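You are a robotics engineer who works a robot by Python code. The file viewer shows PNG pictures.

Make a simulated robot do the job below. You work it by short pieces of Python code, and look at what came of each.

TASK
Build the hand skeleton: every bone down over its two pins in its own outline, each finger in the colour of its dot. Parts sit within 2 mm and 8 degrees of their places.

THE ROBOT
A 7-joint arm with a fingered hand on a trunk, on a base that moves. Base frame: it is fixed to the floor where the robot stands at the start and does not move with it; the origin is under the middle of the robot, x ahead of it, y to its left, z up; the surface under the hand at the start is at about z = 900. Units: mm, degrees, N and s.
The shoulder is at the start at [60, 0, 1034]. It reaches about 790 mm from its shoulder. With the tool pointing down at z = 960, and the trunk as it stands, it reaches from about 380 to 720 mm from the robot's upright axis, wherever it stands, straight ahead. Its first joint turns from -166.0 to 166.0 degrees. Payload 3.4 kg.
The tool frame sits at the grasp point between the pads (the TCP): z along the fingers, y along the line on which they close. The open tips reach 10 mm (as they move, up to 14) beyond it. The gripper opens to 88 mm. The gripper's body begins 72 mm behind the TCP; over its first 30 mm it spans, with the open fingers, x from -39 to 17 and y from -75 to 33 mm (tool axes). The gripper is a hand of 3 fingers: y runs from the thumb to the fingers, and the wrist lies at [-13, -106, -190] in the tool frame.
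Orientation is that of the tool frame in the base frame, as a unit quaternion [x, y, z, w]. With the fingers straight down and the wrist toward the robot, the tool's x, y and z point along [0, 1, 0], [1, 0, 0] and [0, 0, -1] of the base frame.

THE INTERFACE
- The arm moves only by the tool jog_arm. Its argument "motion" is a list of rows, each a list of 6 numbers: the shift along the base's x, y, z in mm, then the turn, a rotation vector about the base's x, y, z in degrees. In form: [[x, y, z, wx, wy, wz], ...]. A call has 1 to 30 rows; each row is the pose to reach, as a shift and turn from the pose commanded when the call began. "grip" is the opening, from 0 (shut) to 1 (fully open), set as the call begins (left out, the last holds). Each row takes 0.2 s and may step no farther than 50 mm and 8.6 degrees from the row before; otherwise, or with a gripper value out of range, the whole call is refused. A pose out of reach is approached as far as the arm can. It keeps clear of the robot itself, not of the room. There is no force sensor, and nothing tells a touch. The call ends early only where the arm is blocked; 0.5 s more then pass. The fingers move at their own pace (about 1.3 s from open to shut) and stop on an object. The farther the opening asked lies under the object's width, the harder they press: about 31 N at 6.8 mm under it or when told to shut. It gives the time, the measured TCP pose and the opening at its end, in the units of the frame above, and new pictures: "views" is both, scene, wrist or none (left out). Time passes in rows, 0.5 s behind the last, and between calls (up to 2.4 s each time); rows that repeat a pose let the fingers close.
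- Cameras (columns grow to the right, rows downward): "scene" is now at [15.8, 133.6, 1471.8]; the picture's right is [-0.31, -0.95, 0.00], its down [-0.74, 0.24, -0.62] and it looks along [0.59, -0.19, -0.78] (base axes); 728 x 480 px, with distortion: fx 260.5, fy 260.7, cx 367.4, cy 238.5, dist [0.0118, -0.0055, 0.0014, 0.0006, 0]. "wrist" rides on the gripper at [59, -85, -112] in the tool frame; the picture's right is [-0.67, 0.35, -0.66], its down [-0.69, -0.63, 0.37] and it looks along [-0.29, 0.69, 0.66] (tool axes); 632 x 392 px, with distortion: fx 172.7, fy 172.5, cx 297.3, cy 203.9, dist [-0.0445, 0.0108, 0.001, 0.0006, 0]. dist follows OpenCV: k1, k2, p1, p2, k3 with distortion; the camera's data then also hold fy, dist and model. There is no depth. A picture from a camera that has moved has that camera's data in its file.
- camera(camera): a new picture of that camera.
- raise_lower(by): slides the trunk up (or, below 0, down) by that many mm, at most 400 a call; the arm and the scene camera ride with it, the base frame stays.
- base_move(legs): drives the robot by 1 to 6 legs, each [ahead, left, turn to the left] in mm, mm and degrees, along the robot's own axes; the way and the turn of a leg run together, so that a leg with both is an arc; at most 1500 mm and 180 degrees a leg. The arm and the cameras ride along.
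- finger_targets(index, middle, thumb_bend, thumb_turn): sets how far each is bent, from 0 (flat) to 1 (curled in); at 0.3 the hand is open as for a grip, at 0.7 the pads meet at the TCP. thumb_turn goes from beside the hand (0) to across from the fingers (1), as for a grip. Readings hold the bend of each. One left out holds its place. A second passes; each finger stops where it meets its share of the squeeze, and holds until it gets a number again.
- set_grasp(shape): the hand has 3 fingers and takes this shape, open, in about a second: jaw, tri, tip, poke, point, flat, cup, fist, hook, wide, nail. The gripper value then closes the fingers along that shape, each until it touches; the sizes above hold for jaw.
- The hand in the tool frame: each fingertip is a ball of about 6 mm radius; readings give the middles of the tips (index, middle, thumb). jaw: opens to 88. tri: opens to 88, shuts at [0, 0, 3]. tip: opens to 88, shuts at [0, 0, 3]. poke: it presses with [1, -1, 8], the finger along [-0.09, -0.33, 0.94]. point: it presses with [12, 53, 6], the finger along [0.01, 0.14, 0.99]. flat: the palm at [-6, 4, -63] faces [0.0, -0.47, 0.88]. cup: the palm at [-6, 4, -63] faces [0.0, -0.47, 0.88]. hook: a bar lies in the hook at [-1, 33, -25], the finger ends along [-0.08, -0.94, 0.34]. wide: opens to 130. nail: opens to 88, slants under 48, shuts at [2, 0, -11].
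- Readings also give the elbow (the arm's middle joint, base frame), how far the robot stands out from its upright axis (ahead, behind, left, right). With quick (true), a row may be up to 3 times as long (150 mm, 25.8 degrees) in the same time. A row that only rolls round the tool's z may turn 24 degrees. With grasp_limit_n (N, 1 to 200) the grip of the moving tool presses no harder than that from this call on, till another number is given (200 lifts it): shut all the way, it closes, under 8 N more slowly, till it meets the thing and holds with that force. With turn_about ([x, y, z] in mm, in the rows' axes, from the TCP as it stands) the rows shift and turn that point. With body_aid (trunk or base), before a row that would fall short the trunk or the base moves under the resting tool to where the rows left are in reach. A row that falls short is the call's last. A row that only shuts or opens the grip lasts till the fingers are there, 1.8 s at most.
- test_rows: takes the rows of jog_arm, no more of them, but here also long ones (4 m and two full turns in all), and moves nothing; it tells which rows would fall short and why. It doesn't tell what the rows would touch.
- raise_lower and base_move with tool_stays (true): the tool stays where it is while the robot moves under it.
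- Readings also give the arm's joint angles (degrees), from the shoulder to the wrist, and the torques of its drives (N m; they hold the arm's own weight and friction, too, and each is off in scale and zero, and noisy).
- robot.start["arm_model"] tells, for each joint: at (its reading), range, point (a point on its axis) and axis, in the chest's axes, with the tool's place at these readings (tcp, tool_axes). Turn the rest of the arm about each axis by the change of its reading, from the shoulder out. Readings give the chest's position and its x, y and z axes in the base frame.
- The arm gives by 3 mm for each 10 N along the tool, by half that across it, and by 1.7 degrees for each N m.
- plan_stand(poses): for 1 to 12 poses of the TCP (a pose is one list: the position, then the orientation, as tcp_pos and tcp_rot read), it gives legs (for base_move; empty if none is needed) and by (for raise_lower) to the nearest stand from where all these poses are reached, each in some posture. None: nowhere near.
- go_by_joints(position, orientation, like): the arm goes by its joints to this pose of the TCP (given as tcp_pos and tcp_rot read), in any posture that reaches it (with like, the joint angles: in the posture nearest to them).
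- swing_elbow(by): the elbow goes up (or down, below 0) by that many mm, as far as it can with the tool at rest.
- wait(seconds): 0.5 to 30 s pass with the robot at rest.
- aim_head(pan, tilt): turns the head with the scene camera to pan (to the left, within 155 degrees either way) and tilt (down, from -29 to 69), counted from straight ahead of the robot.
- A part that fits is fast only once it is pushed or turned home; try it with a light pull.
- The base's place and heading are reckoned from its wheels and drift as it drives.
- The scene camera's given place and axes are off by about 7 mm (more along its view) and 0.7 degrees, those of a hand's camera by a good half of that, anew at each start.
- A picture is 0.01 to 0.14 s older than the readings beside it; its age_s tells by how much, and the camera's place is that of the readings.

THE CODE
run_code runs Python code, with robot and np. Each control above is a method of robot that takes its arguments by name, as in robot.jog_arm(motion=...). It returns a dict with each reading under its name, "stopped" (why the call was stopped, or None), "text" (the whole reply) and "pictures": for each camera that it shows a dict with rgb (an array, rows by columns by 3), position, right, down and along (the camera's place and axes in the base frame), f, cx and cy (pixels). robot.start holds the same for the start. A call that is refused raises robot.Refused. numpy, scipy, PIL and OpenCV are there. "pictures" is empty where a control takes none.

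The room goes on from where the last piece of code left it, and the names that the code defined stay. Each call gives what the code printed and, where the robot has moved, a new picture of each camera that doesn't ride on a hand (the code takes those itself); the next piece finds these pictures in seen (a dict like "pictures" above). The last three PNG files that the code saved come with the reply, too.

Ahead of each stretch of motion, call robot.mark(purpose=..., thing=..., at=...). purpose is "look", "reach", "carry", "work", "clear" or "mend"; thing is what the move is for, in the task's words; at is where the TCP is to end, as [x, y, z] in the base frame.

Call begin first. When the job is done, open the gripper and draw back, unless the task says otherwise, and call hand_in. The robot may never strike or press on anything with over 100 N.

Request:
begin()

```text
The code runs in /workdir/runs/start0.
clock: 0.0
tcp_pos: [328.4, -221.4, 1190.5]
tcp_rot: [0.707, 0.707, 0.0, 0.0]
opening: 87.5
shape: jaw
bend: [0.3, 0.3, 0.3, 0.97]
fingertips: [[4.3, 48.6, 2.2], [-8.7, 50.3, 2.8], [-0.1, -49.9, 0.5]]
joint angles: [14.1, -13.4, -33.0, 91.4, 20.1, 74.7, -49.0]
joint torques: [-0.15, -3.6, 0.44, -5.33, 0.39, -0.25, 0.03]
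elbow: [23.5, -10.1, 1291.8]
trunk travel left (down, up): [-507.0, 83.0]
robot x, y, heading: [-3.1, 2.4, -0.1]
stands out: [392.0, 245.0, 239.0, 284.0]
chest position: [-0.8, -0.9, 1034.3]
chest axes: [[1.0, 0.0, 0.0007], [0.0, 1.0, -0.0002], [-0.0007, 0.0002, 1.0]]
head pan, tilt: [-17.8, 51.4]
at 0 s; pictures: scene
```

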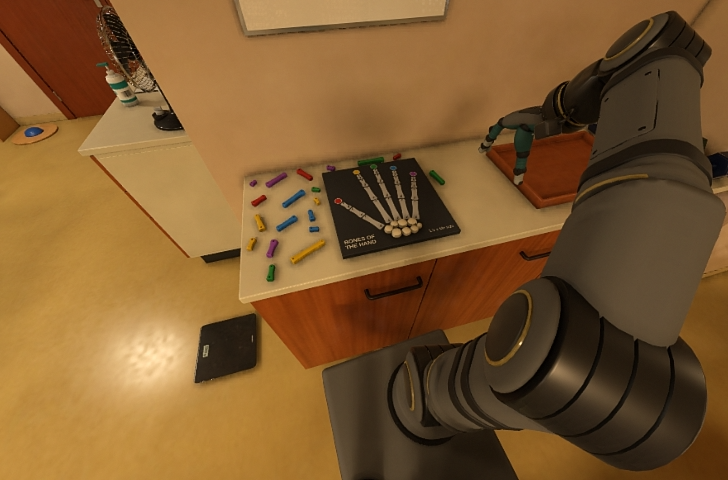

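```python
import numpy as np, cv2, json
from PIL import Image
print(robot.start.keys())
print({k:(v if k!='pictures' else None) for k,v in robot.start.items()})
s=robot.camera(camera='scene'); w=robot.camera(camera='wrist')
S=s['pictures']['scene']; W=w['pictures']['wrist']
print({k:v for k,v in S.items() if k!='rgb'}); print({k:v for k,v in W.items() if k!='rgb'})
Image.fromarray(S['rgb'][135:305,230:480]).resize((1500,1020),Image.LANCZOS).save('a.png')
Image.fromarray(W['rgb']).resize((1264,784),Image.LANCZOS).save('b.png')
```

```text
dict_keys(['stopped', 'text', 'clock', 'tcp_pos', 'tcp_rot', 'opening', 'shape', 'bend', 'fingertips', 'joint angles', 'joint torques', 'elbow', 'trunk travel left (down, up)', 'robot x, y, heading', 'stands out', 'chest position', 'chest axes', 'head pan, tilt', 'pictures', 'arm_model'])
{'stopped': None, 'text': 'clock: 0.0\ntcp_pos: [328.4, -221.4, 1190.5]\ntcp_rot: [0.707, 0.707, 0.0, 0.0]\nopening: 87.5\nshape: jaw\nbend: [0.3, 0.3, 0.3, 0.97]\nfingertips: [[4.3, 48.6, 2.2], [-8.7, 50.3, 2.8], [-0.1, -49.9, 0.5]]\njoint angles: [14.1, -13.4, -33.0, 91.4, 20.1, 74.7, -49.0]\njoint torques: [-0.15, -3.6, 0.44, -5.33, 0.39, -0.25, 0.03]\nelbow: [23.5, -10.1, 1291.8]\ntrunk travel left (down, up): [-507.0, 83.0]\nrobot x, y, heading: [-3.1, 2.4, -0.1]\nstands out: [392.0, 245.0, 239.0, 284.0]\nchest position: [-0.8, -0.9, 1034.3]\nchest axes: [[1.0, 0.0, 0.0007], [0.0, 1.0, -0.0002], [-0.0007, 0.0002, 1.0]]\nhead pan, tilt: [-17.8, 51.4]', 'clock': 0.0, 'tcp_pos': [328.4, -221.4, 1190.5], 'tcp_rot': [0.707, 0.707, 0.0, 0.0], 'opening': 87.5, 'shape': 'jaw', 'bend': [0.3, 0.3, 0.3, 0.97], 'fingertips': [[4.3, 48.6, 2.2], [-8.7, 50.3, 2.8], [-0.1, -49.9, 0.5]], 'joint angles': [14.1, -13.4, -33.0, 91.4, 20.1, 74.7, -49.0], 'joint torques':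 [-0.15, -3.6, 0.44, -5.33, 0.39, -0.25, 0.03], 'elbow': [23.5, -10.1, 1291.8], 'trunk travel left (down, up)': [-507.0, 83.0], 'robot x, y, heading': [-3.1, 2.4, -0.1], 'stands out': [392.0, 245.0, 239.0, 284.0], 'chest position': [-0.8, -0.9, 1034.3], 'chest axes': [[1.0, 0.0, 0.0007], [0.0, 1.0, -0.0002], [-0.0007, 0.0002, 1.0]], 'head pan, tilt': [-17.8, 51.4], 'pictures': None, 'arm_model': {'at': [14.09, -13.37, -32.98, 91.42, 20.1, 74.69, -48.99], 'range': [[-164.0, 164.0], [-84.0, 118.0], [-147.0, 147.0], [2.0, 147.0], [-164.0, 164.0], [-115.0, 115.0], [-172.0, 172.0]], 'point': [[60.7, -0.2, -153.2], [60.8, -0.2, 0.3], [43.3, 4.1, 76.3], [25.1, -10.5, 260.3], [84.1, -81.6, 310.6], [224.4, -235.3, 346.3], [266.5, -235.3, 290.4]], 'axis': [[-0.0007, 0.0002, -1.0], [0.2434, 0.9699, 0.0001], [-0.2236, 0.0561, 0.9731], [0.718, 0.6847, 0.1255], [0.6645, -0.7279, 0.1692], [0.603, 0.656, 0.4539], [0.6012, 0.0003, -0.7991]], 'slides': [False, False, False, False, False, False, False], 'tcp': [330.2, -222.6, 156.5], 'tool_axes': [[0.0, 1.0, 0.0003], [1.0, 0.0, -0.0008], [-0.0008, 0.0003, -1.0]]}}
{'position': array([  15.8,  133.6, 1471.8]), 'right': array([-0.3053, -0.9523,  0.    ]), 'down': array([-0.7437,  0.2384, -0.6245]), 'along': array([ 0.5947, -0.1907, -0.781 ]), 'f': 260.5, 'cx': 367.4, 'cy': 238.5, 'fy': 260.7, 'dist': array([ 0.0118, -0.0055,  0.0014,  0.0006,  0.    ]), 'model': 'radial', 'age_s': 0.031}
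{'position': array([ 242.8, -163.8, 1301.8]), 'right': array([ 0.3476, -0.6699,  0.6559]), 'down': array([-0.6297, -0.6852, -0.3661]), 'along': array([ 0.6947, -0.2858, -0.6601]), 'f': 172.7, 'cx': 297.3, 'cy': 203.9, 'fy': 172.5, 'dist': array([-0.0445,  0.0108,  0.001 ,  0.0006,  0.    ]), 'model': 'radial', 'age_s': 0.046}
at 0 s; pictures: a.png, b.png
```

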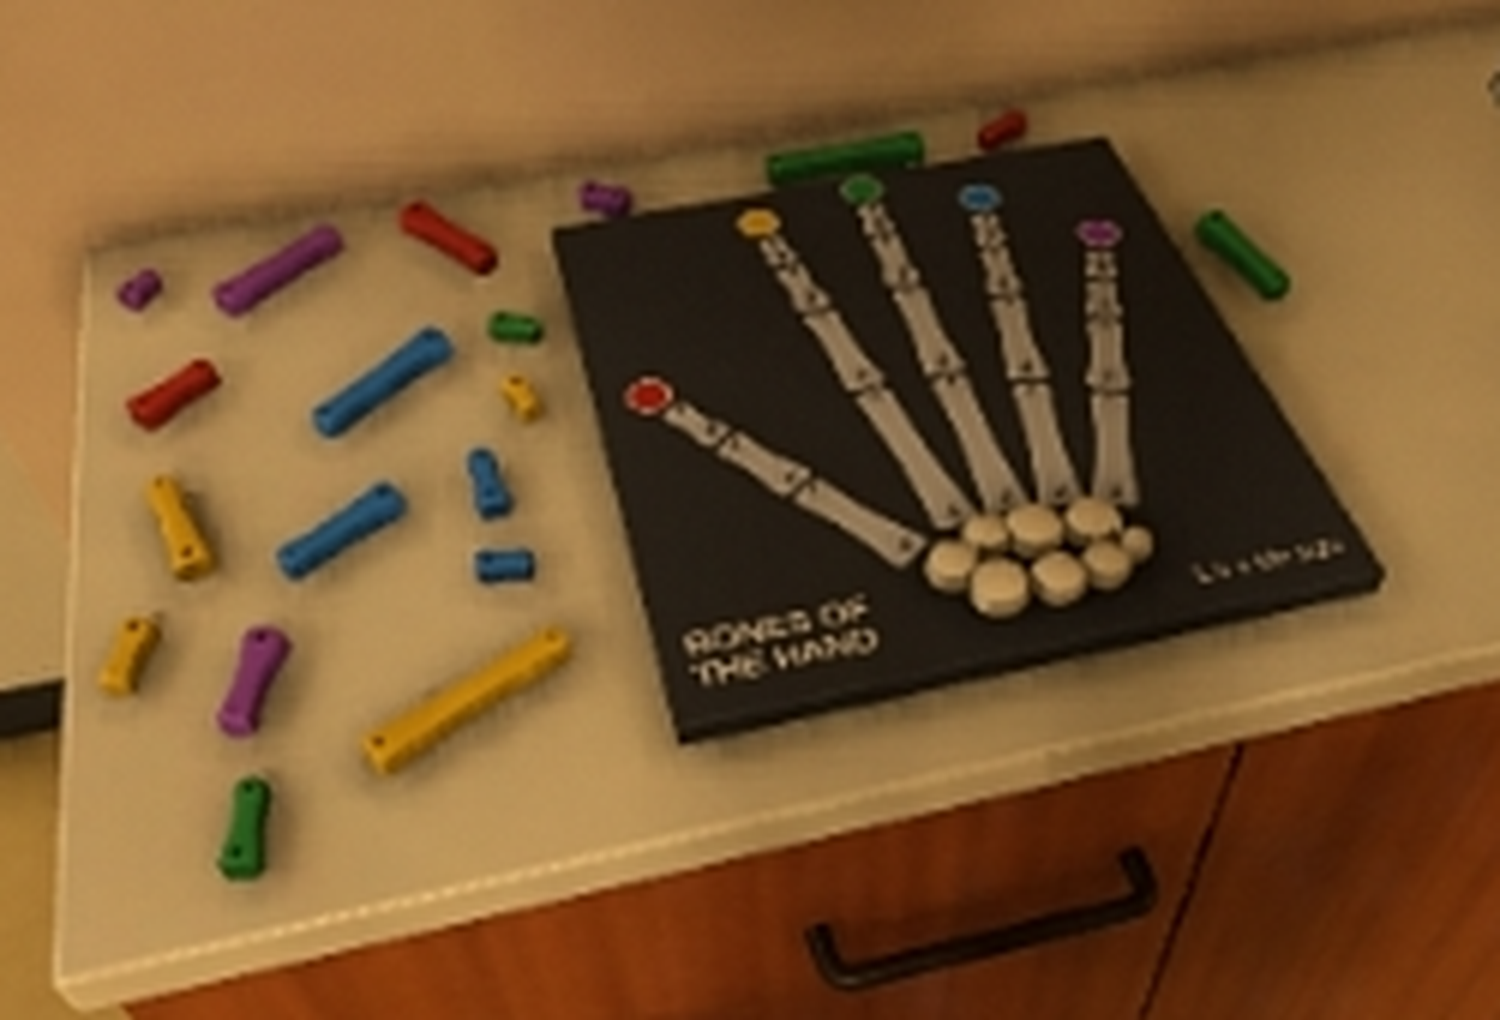

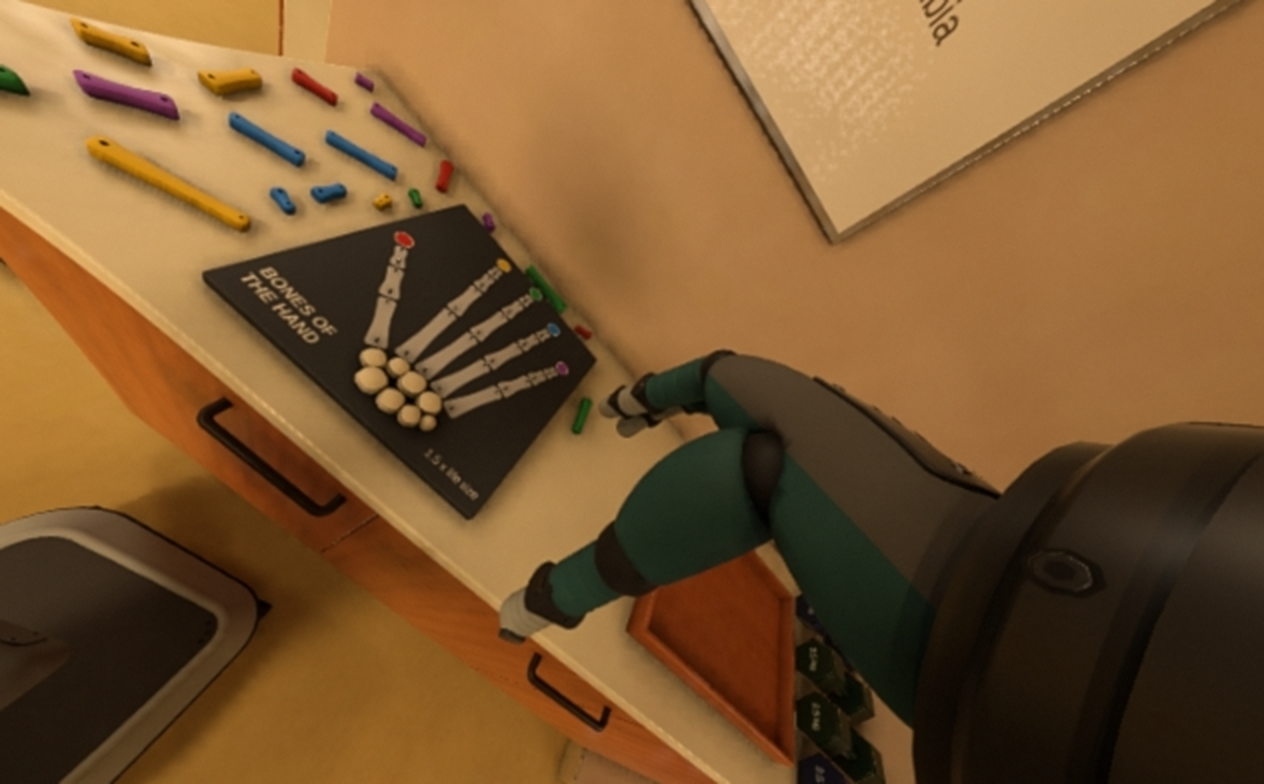

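```python
from scipy.spatial.transform import Rotation as Rot
def grab(cam,n=6):
    ims=[];P=None
    for i in range(n):
        r=robot.camera(camera=cam); P=r['pictures'][cam]; ims.append(P['rgb'].astype(np.float32))
    P=dict(P); P['rgb']=np.mean(ims,0); P['std']=np.std(ims,0).mean(); P['r']={k:v for k,v in r.items() if k not in('pictures','text')}
    return P
def camR(P):
    M=np.array([P['right'],P['down'],P['along']]); U,_,Vt=np.linalg.svd(M); return U@Vt
def proj(P,X):
    X=np.asarray(X,float); sh=X.shape[:-1]
    c=(X.reshape(-1,3)-P['position'])@camR(P).T
    x=c[:,0]/c[:,2]; y=c[:,1]/c[:,2]; k1,k2,p1,p2,k3=P['dist']; r2=x*x+y*y
    f=1+k1*r2+k2*r2*r2+k3*r2**3
    xd=x*f+2*p1*x*y+p2*(r2+2*x*x); yd=y*f+p1*(r2+2*y*y)+2*p2*x*y
    out=np.stack([P['f']*xd+P['cx'],P['fy']*yd+P['cy']],-1)
    out[(c[:,2]<=1)|(r2>6)]=-1000
    return out.reshape(sh+(2,))
def ray(P,uv):
    uv=np.asarray(uv,float).reshape(-1,1,2)
    K=np.array([[P['f'],0,P['cx']],[0,P['fy'],P['cy']],[0,0,1]])
    n=cv2.undistortPointsIter(uv,K,np.array(P['dist'],float),None,None,(3,100,1e-10)).reshape(-1,2)
    d=np.c_[n,np.ones(len(n))]@camR(P); return d/np.linalg.norm(d,axis=1,keepdims=True)
def onz(P,uv,z):
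    d=ray(P,uv); t=(z-P['position'][2])/d[:,2]; return P['position']+d*t[:,None]
def ortho(P,z,x0,x1,y0,y1,s=3):
    # picture: up = +x, left = +y
    xs=x1-(np.arange(int((x1-x0)*s))+.5)/s; ys=y1-(np.arange(int((y1-y0)*s))+.5)/s
    Y,X=np.meshgrid(ys,xs); uv=proj(P,np.stack([X,Y,np.full_like(X,z)],-1)).astype(np.float32)
    return cv2.remap(P['rgb'].astype(np.float32),uv[...,0],uv[...,1],cv2.INTER_CUBIC)
def grid(im,x0,x1,y0,y1,s,step=50,gain=1.0):
    im=np.ascontiguousarray(np.clip(im*gain,0,255).astype(np.uint8))
    for x in np.arange(np.ceil(x0/step)*step,x1,step):
        r=int((x1-x)*s); cv2.line(im,(0,r),(12,r),(255,255,255),1); cv2.putText(im,str(int(x)),(14,r+4),0,0.45,(255,255,255),1)
        for y in np.arange(np.ceil(y0/step)*step,y1,step):
            c=int((y1-y)*s); cv2.drawMarker(im,(c,r),(0,255,255),0,5,1)
    for y in np.arange(np.ceil(y0/step)*step,y1,step):
        c=int((y1-y)*s); cv2.line(im,(c,0),(c,12),(255,255,255),1); cv2.putText(im,str(int(y)),(c-12,26),0,0.45,(255,255,255),1)
    return im
def save(im,n): Image.fromarray(np.clip(im,0,255).astype(np.uint8)).save(n)
S0=grab('scene',12); W0=grab('wrist',12); print(S0['std'],W0['std'], S0['r']['clock'],W0['r']['clock'])
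B=(200,700,-250,400)
save(grid(ortho(S0,900,*B,s=2.4),*B,2.4,gain=1.3),'a.png')
save(grid(ortho(W0,900,*B,s=2.4),*B,2.4,gain=1.3),'b.png')
```

```text
Traceback (most recent call last):
  File "code2", line 42, in <module>
    S0=grab('scene',12); W0=grab('wrist',12); print(S0['std'],W0['std'], S0['r']['clock'],W0['r']['clock'])
                                                                         ~~~~~~~^^^^^^^^^
KeyError: 'clock'
at 0 s; pictures: none, as the robot has not moved
```

```python
print(S0['std'],W0['std'], S0['r'])
B=(200,700,-250,400)
save(grid(ortho(S0,900,*B,s=2.4),*B,2.4,gain=1.3),'a.png')
save(grid(ortho(W0,900,*B,s=2.4),*B,2.4,gain=1.3),'b.png')
```

```text
0.7333433 4.5283513 {'stopped': None, 'taken': ''}
at 0 s; pictures: a.png, b.png
```

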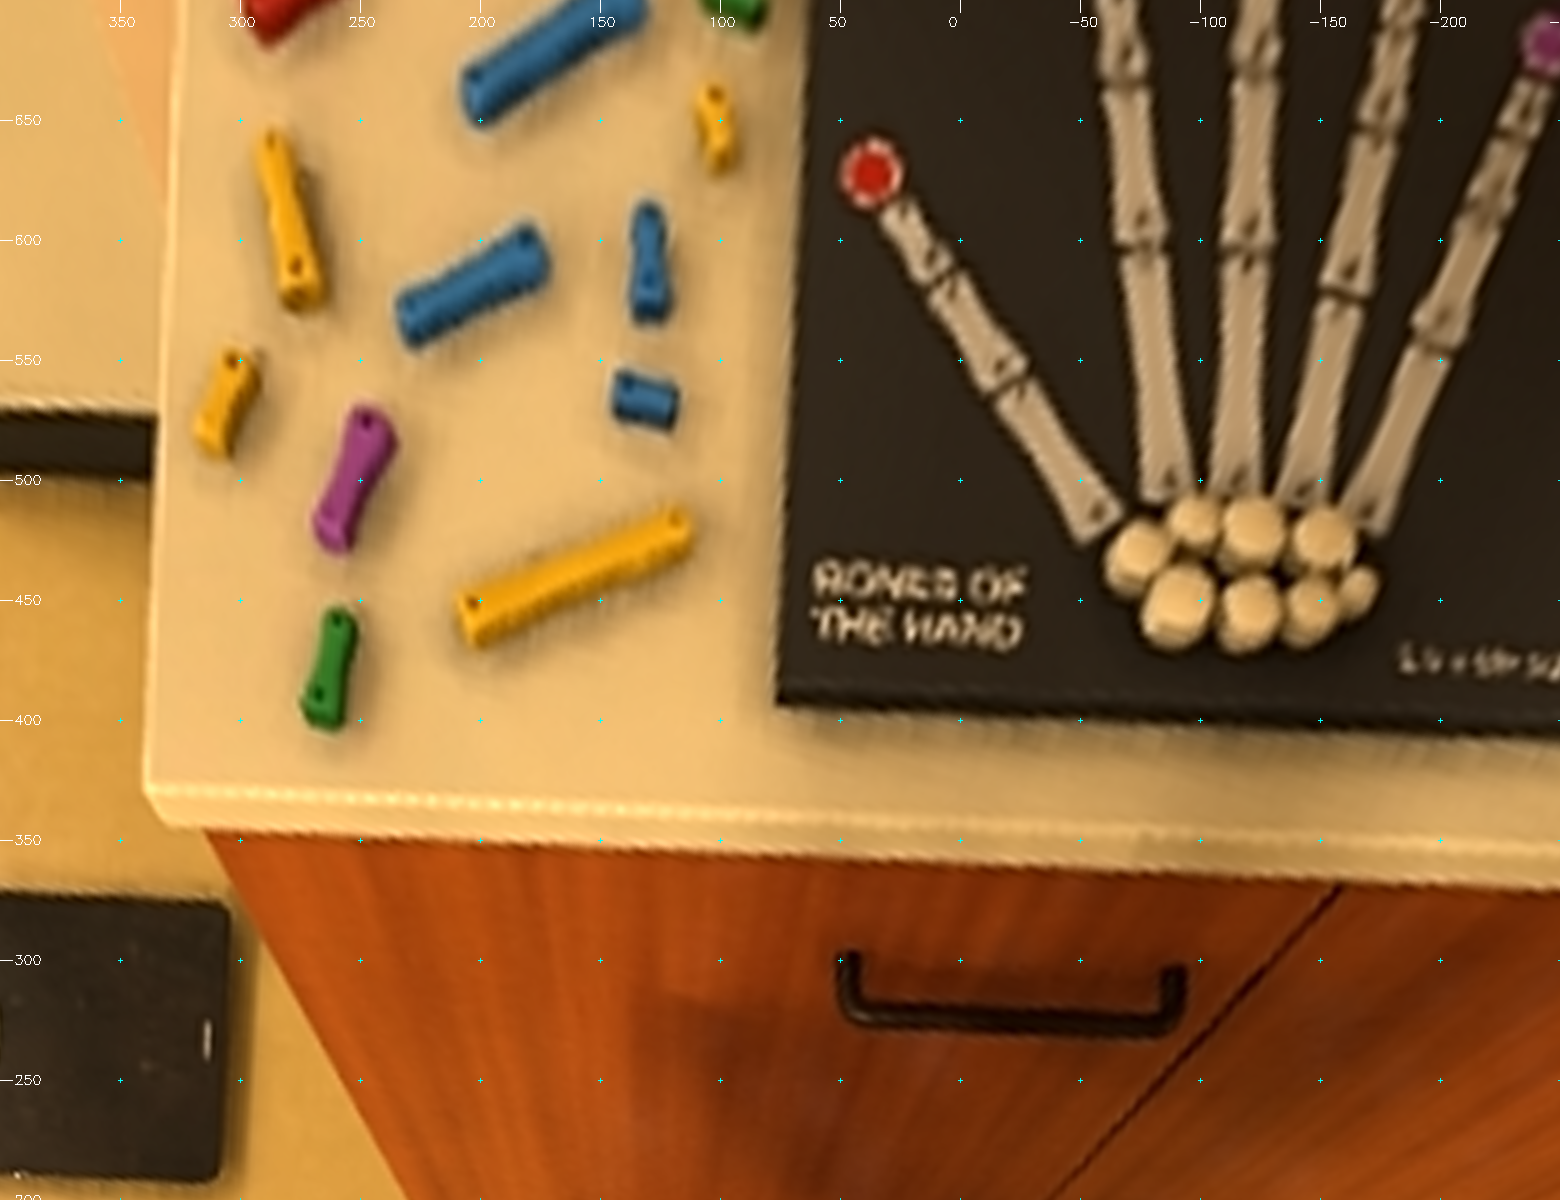

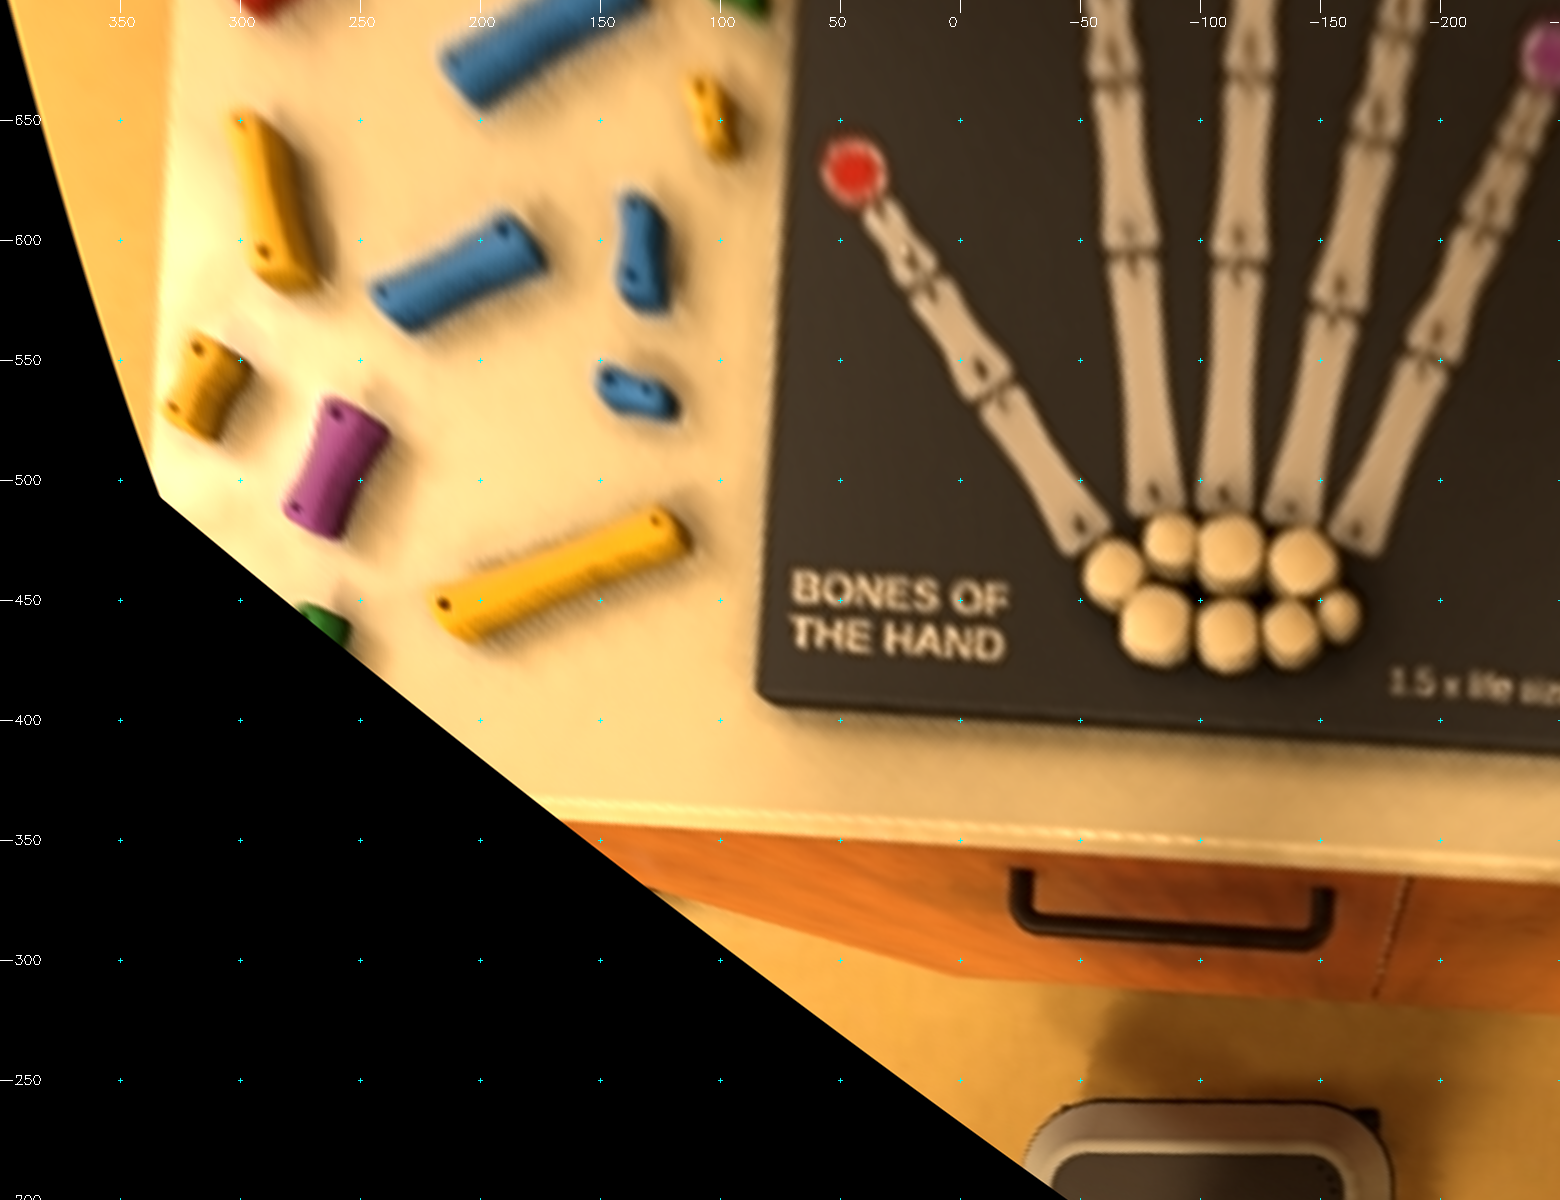

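```python
B=(340,900,-350,370)
save(grid(ortho(S0,910,*B,s=2.2),*B,2.2,gain=1.3),'a.png')
save(grid(ortho(W0,910,*B,s=2.2),*B,2.2,gain=1.1),'b.png')
```

```text
at 0 s; pictures: a.png, b.png
```

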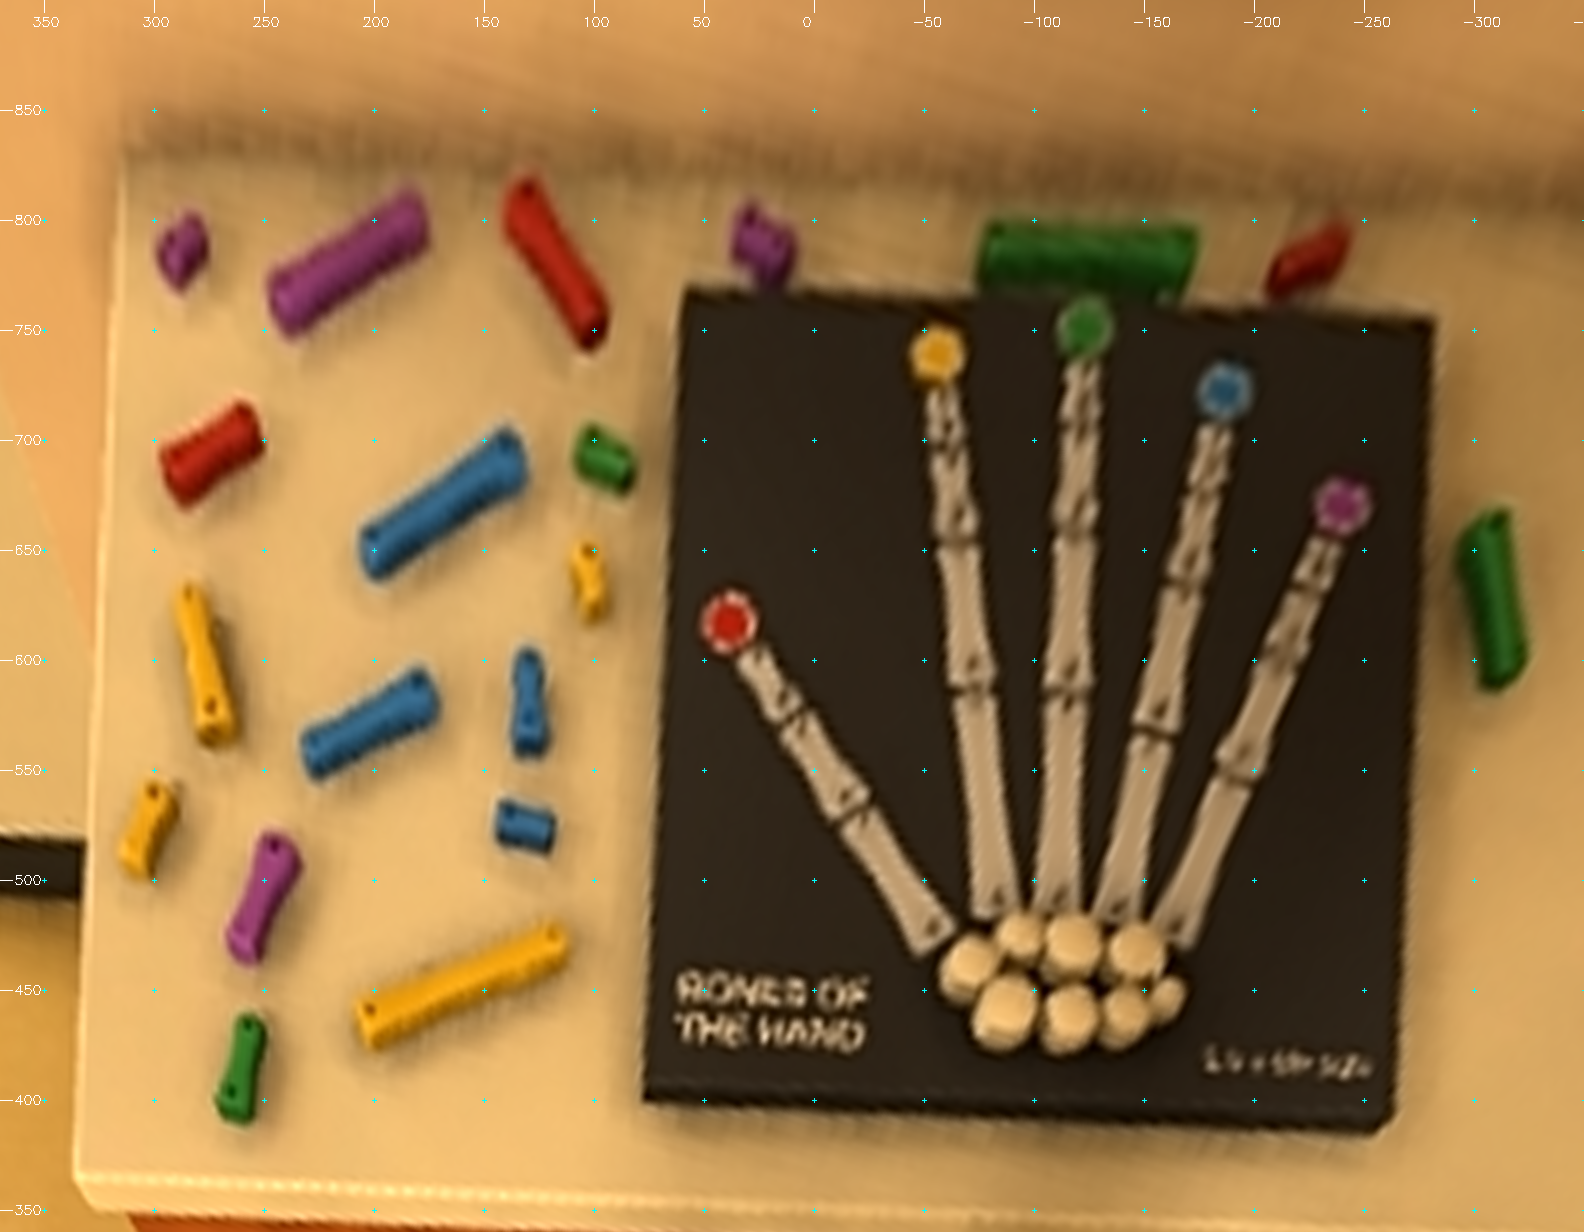

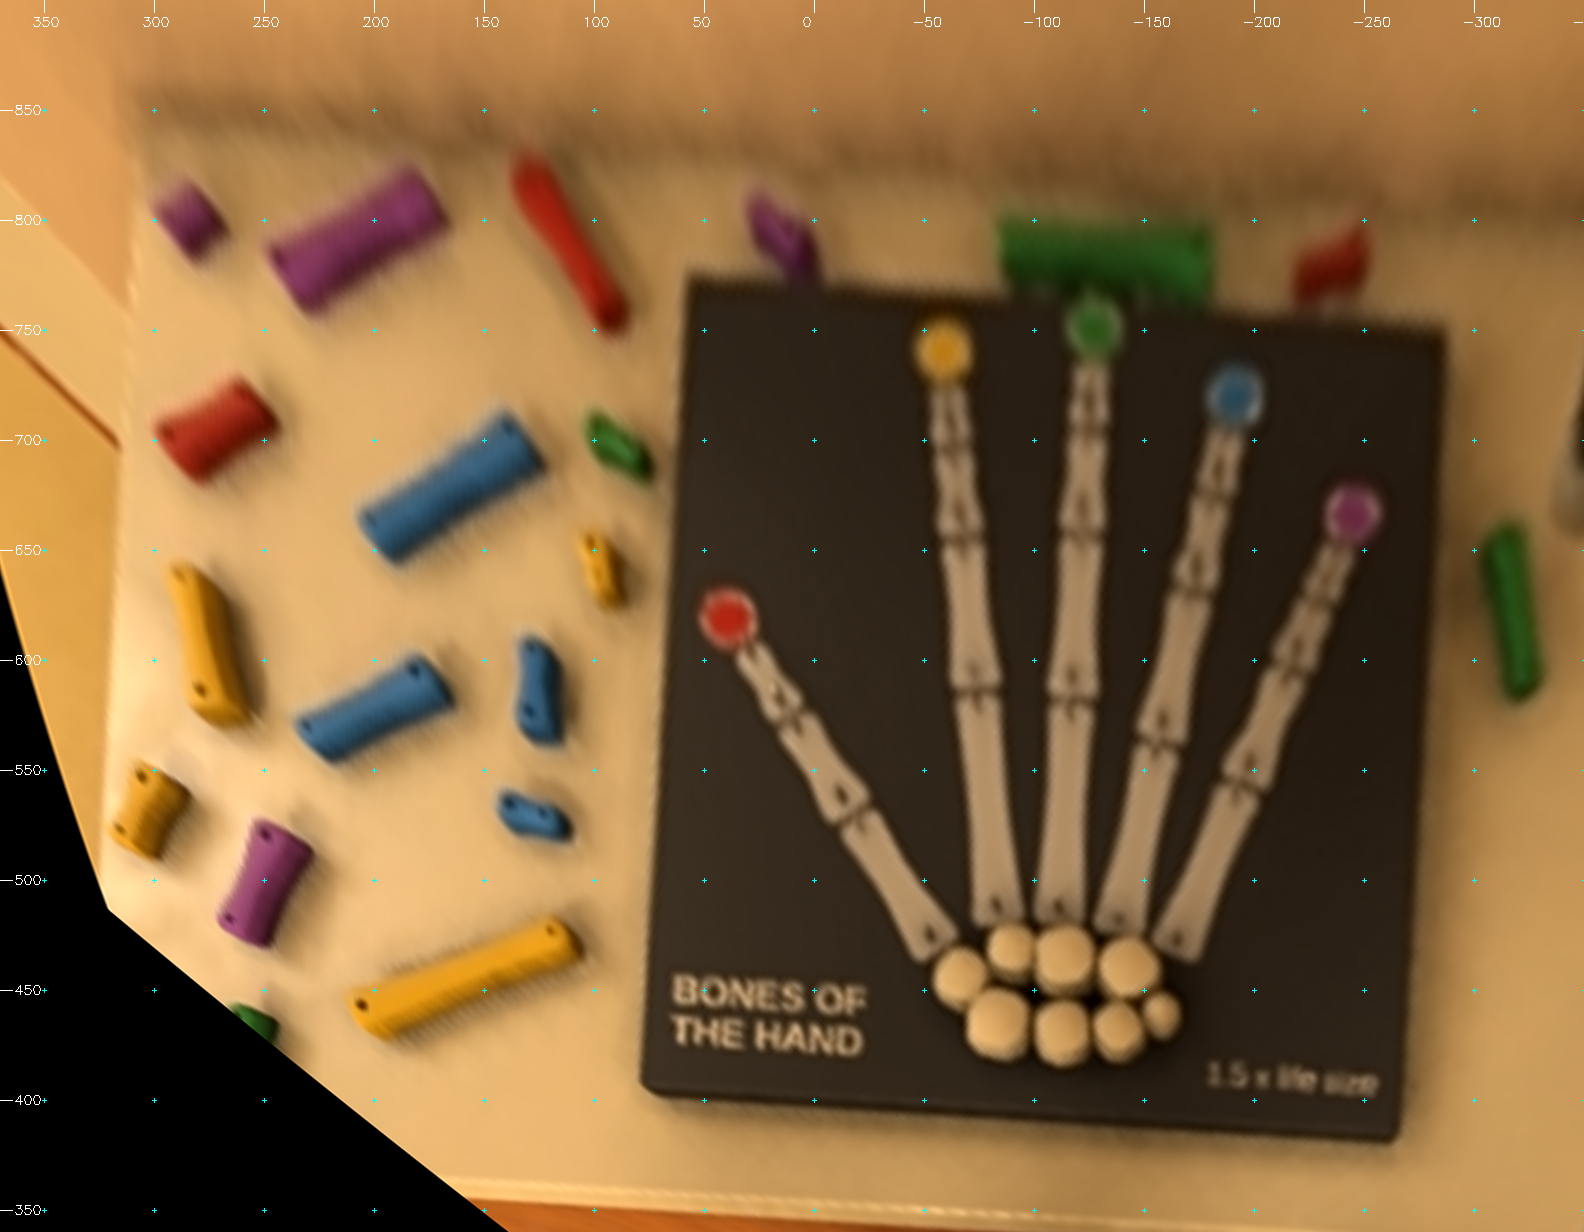

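```python
def crop(P,u0,u1,v0,v1,s=4,gain=1.3,tick=10):
    im=cv2.resize(P['rgb'][v0:v1,u0:u1].astype(np.float32),None,fx=s,fy=s,interpolation=cv2.INTER_CUBIC)
    im=np.ascontiguousarray(np.clip(im*gain,0,255).astype(np.uint8))
    for u in range(-(-u0//tick)*tick,u1,tick):
        c=int((u-u0+.5)*s); cv2.line(im,(c,0),(c,6),(255,255,255),1)
        if u%(2*tick)==0: cv2.putText(im,str(u),(c-12,18),0,0.4,(255,255,255),1)
    for v in range(-(-v0//tick)*tick,v1,tick):
        r=int((v-v0+.5)*s); cv2.line(im,(0,r),(6,r),(255,255,255),1)
        if v%(2*tick)==0: cv2.putText(im,str(v),(8,r+4),0,0.4,(255,255,255),1)
    return im
save(crop(S0,230,590,200,420,4,1.8),'a.png')
save(crop(W0,0,330,90,392,4,1.8),'b.png')
def tri(obs):
    A=np.zeros((3,3));b=np.zeros(3)
    for P,uv in obs:
        d=ray(P,uv)[0]; M=np.eye(3)-np.outer(d,d); A+=M; b+=M@P['position']
    X=np.linalg.solve(A,b); return X,[np.round(proj(P,X)-uv,1) for P,uv in obs]
```

```text
at 0 s; pictures: a.png, b.png
```

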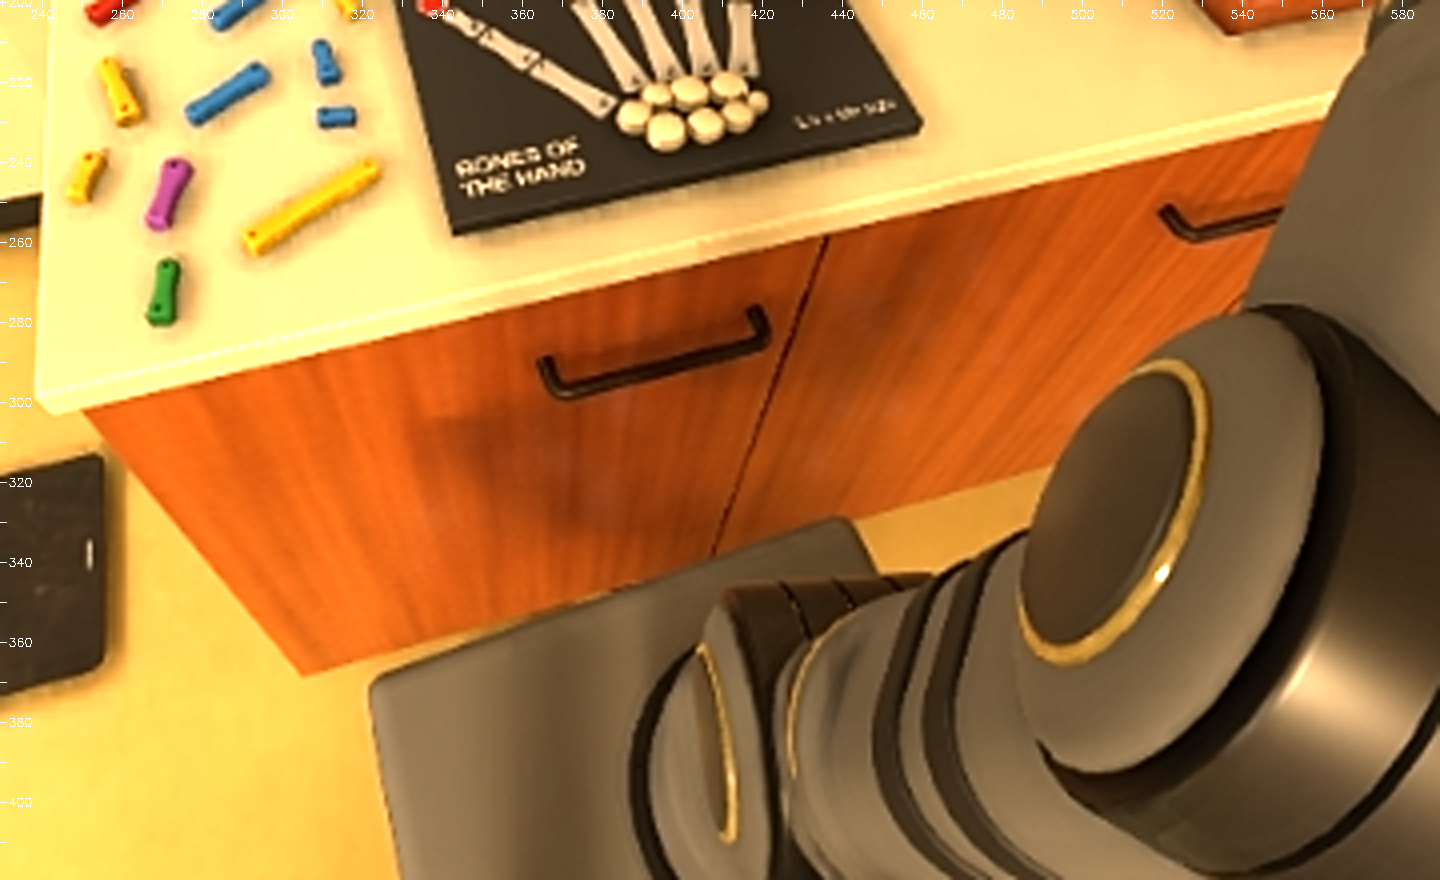

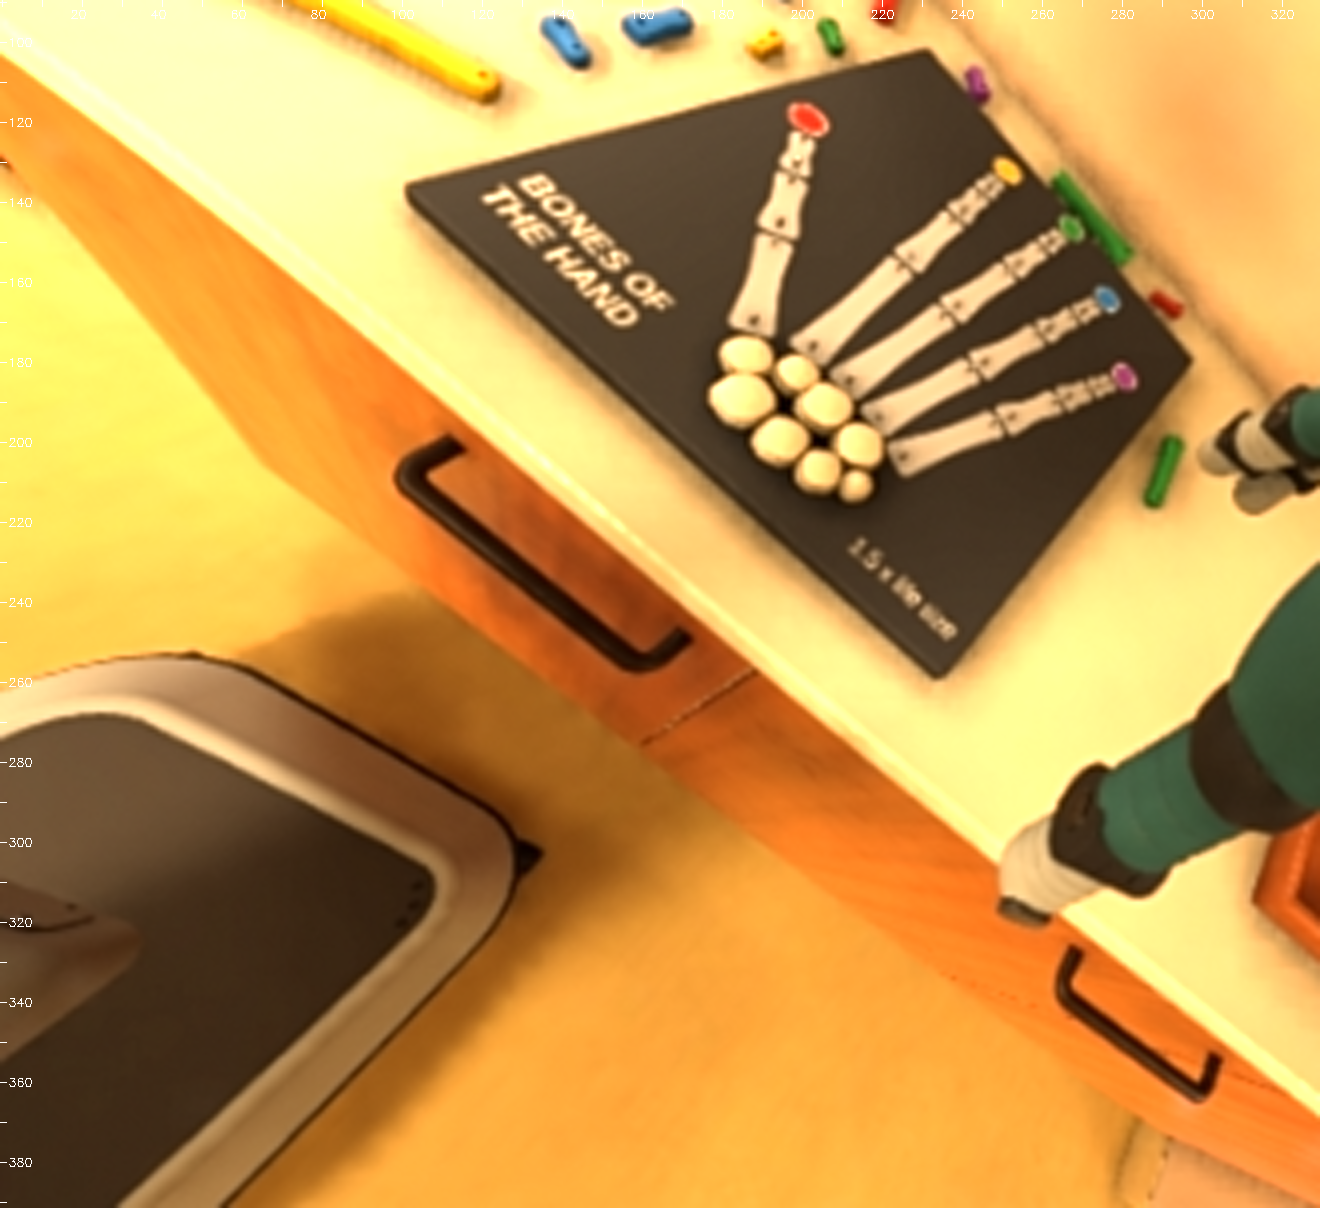

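```python
print('cab corner',tri([(S0,(305,368)),(W0,(66,205))]))
print('handle root',tri([(S0,(365,289)),(W0,(113,199))]))
print('handle bar L',tri([(S0,(370,298)),(W0,(101,208))]))
print('handle bar R',tri([(S0,(420,284)),(W0,(160,256))]))
for z in (700,750,800,850): print(z,onz(S0,[(322,370),(441,329)],z).round())
for z in (30,100,200,300): print(z,onz(W0,[(48,253),(135,302),(100,282)],z).round())
for n,a,b in [('red',(337.8,200.6),(201,119.2)),('yellow',(356,171.6),(251,132)),('green',(373,166),(267,146.5)),('blue',(393,167.4),(276,163.8)),('purple',(412.7,173.4),(280.3,183.2))]:
    print(n,tri([(S0,a),(W0,b)]))
AM=robot.start['arm_model']
q0=np.array(AM['at']); JP=np.array(AM['point']); JA=np.array(AM['axis']); JA/=np.linalg.norm(JA,axis=1,keepdims=True); JR=np.array(AM['range'])
T0=np.array(AM['tool_axes']).T; p0=np.array(AM['tcp'])
def fk(q):
    R=np.eye(3);t=np.zeros(3);pts=[]
    for i in range(7):
        pts.append(R@JP[i]+t)
        Ri=Rot.from_rotvec(JA[i]*np.radians(q[i]-q0[i])).as_matrix()
        t=t+R@(JP[i]-Ri@JP[i]); R=R@Ri
    return R@p0+t,R@T0,np.array(pts)
for q4 in (2,10,20,30,40):
    q=q0.copy();q[3]=q4; p,R,pts=fk(q); print(q4,np.linalg.norm(pts[5]-pts[1]))
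def Ryaw(a):  # tool y points along heading a (deg), z down
    a=np.radians(a); y=np.array([np.cos(a),np.sin(a),0]); z=np.array([0,0,-1.]); return np.c_[np.cross(y,z),y,z]
def quat(R): return Rot.from_matrix(R).as_quat().tolist()
for nm,p,a in [('gD L',(720,-122,920),-90),('gD R',(720,-122,920),90),('pD pick',(785,287,908),45),('gM pick',(780,-125,908),0),('gMid pick',(415,260,908),90),('gMid pick',(415,260,908),-90)]:
    print(nm,robot.plan_stand(poses=[list(p)+quat(Ryaw(a))])['text'])
```

```text
cab corner (array([393.75892078, 328.30037876, 106.0412871 ]), [array([-0.3, -0.4]), array([-0.3,  0.4])])
handle root (array([372.72381345,  25.91046992, 759.71499047]), [array([0.3, 0.3]), array([ 0.2, -0.5])])
handle bar L (array([342.3867062 ,  21.23152608, 758.79082635]), [array([-0.1, -0.1]), array([-0.1,  0.2])])
handle bar R (array([ 334.81547975, -140.8736033 ,  760.93557297]), [array([1.1, 0.8]), array([ 0.4, -1.6])])
700 [[ 209.  200.  700.]
 [ 211. -158.  700.]]
750 [[ 197.  196.  750.]
 [ 198. -139.  750.]]
800 [[ 184.  192.  800.]
 [ 185. -120.  800.]]
850 [[ 172.  187.  850.]
 [ 173. -101.  850.]]
30 [[ 230.  216.   30.]
 [ 228. -193.   30.]
 [ 228.  -12.   30.]]
100 [[ 230.  195.  100.]
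 [ 229. -191.  100.]
 [ 229.  -21.  100.]]
200 [[ 231.  165.  200.]
 [ 230. -189.  200.]
 [ 230.  -33.  200.]]
300 [[ 232.  135.  300.]
 [ 231. -186.  300.]
 [ 231.  -45.  300.]]
red (array([614.71851643,  38.60443009, 912.02407096]), [array([-0.1, -0.1]), array([-0.1,  0.1])])
yellow (array([741.23858516, -57.21614709, 908.3119605 ]), [array([-0., -0.]), array([-0.,  0.])])
green (array([ 758.53143018, -125.72921262,  903.62247489]), [array([0. , 0.2]), array([ 0.1, -0.1])])
blue (array([ 725.89722627, -189.7006303 ,  905.97573788]), [array([0. , 0.2]), array([ 0.1, -0.1])])
purple (array([ 676.0674671 , -244.35166588,  902.79584319]), [array([0.1, 0.3]), array([ 0.2, -0.3])])
2 572.1233875754135
10 574.8243625587862
20 574.2918255607316
30 569.4216742057965
40 560.2518341145183
gD L legs: None
by: None
gD R legs: None
by: None
pD pick legs: None
by: None
gM pick legs: [[75.0, -150.0, 0.0]]
by: 0.0
gMid pick legs: []
by: 0.0
gMid pick legs: [[75.0, 0.0, 0.0]]
by: 0.0
at 0 s; pictures: scene
```

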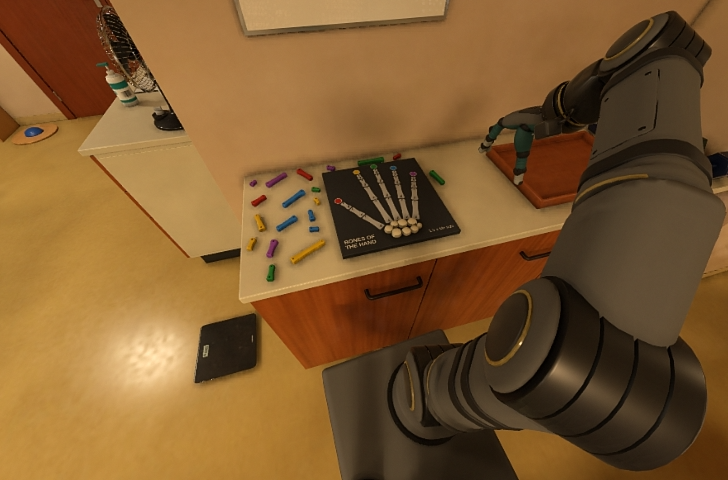

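```python
print(onz(W0,[(66,205),(160,276),(215,320)],106).round())
robot.mark(purpose='reach',thing='the bones and the board (drive up to the counter)',at=[440,-115,1190])
r=robot.base_move(legs=[[118,125,-2.6]])
print(r['text'])
S1=grab('scene',6); W1=grab('wrist',12)
B=(340,900,-350,370)
save(grid(ortho(S1,910,*B,s=2.2),*B,2.2,gain=1.3),'a.png')
save(grid(ortho(W1,910,*B,s=2.2),*B,2.2,gain=1.1),'b.png')
```

```text
[[ 396.  330.  106.]
 [ 365. -191.  106.]
 [ 330. -581.  106.]]
clock: 1.6
tcp_pos: [439.7, -110.0, 1190.3]
tcp_rot: [0.721, 0.693, 0.001, 0.001]
opening: 87.6
shape: jaw
bend: [0.3, 0.3, 0.3, 0.97]
fingertips: [[4.3, 48.6, 2.2], [-8.7, 50.3, 2.8], [-0.1, -49.9, 0.5]]
joint angles: [14.1, -13.4, -33.0, 91.5, 20.1, 74.6, -49.0]
joint torques: [-0.32, -3.88, 0.82, -5.04, 0.42, -0.28, 0.02]
elbow: [144.5, 115.0, 1296.2]
trunk travel left (down, up): [-507.0, 83.0]
robot x, y, heading: [126.6, 124.4, -2.2]
stands out: [392.0, 256.0, 254.0, 285.0]
chest position: [121.4, 125.1, 1034.5]
chest axes: [[0.9991, -0.0421, 0.0013], [0.0421, 0.9991, 0.0002], [-0.0013, -0.0002, 1.0]]
head pan, tilt: [-17.8, 51.4]
at 2 s; pictures: scene, a.png, b.png
```

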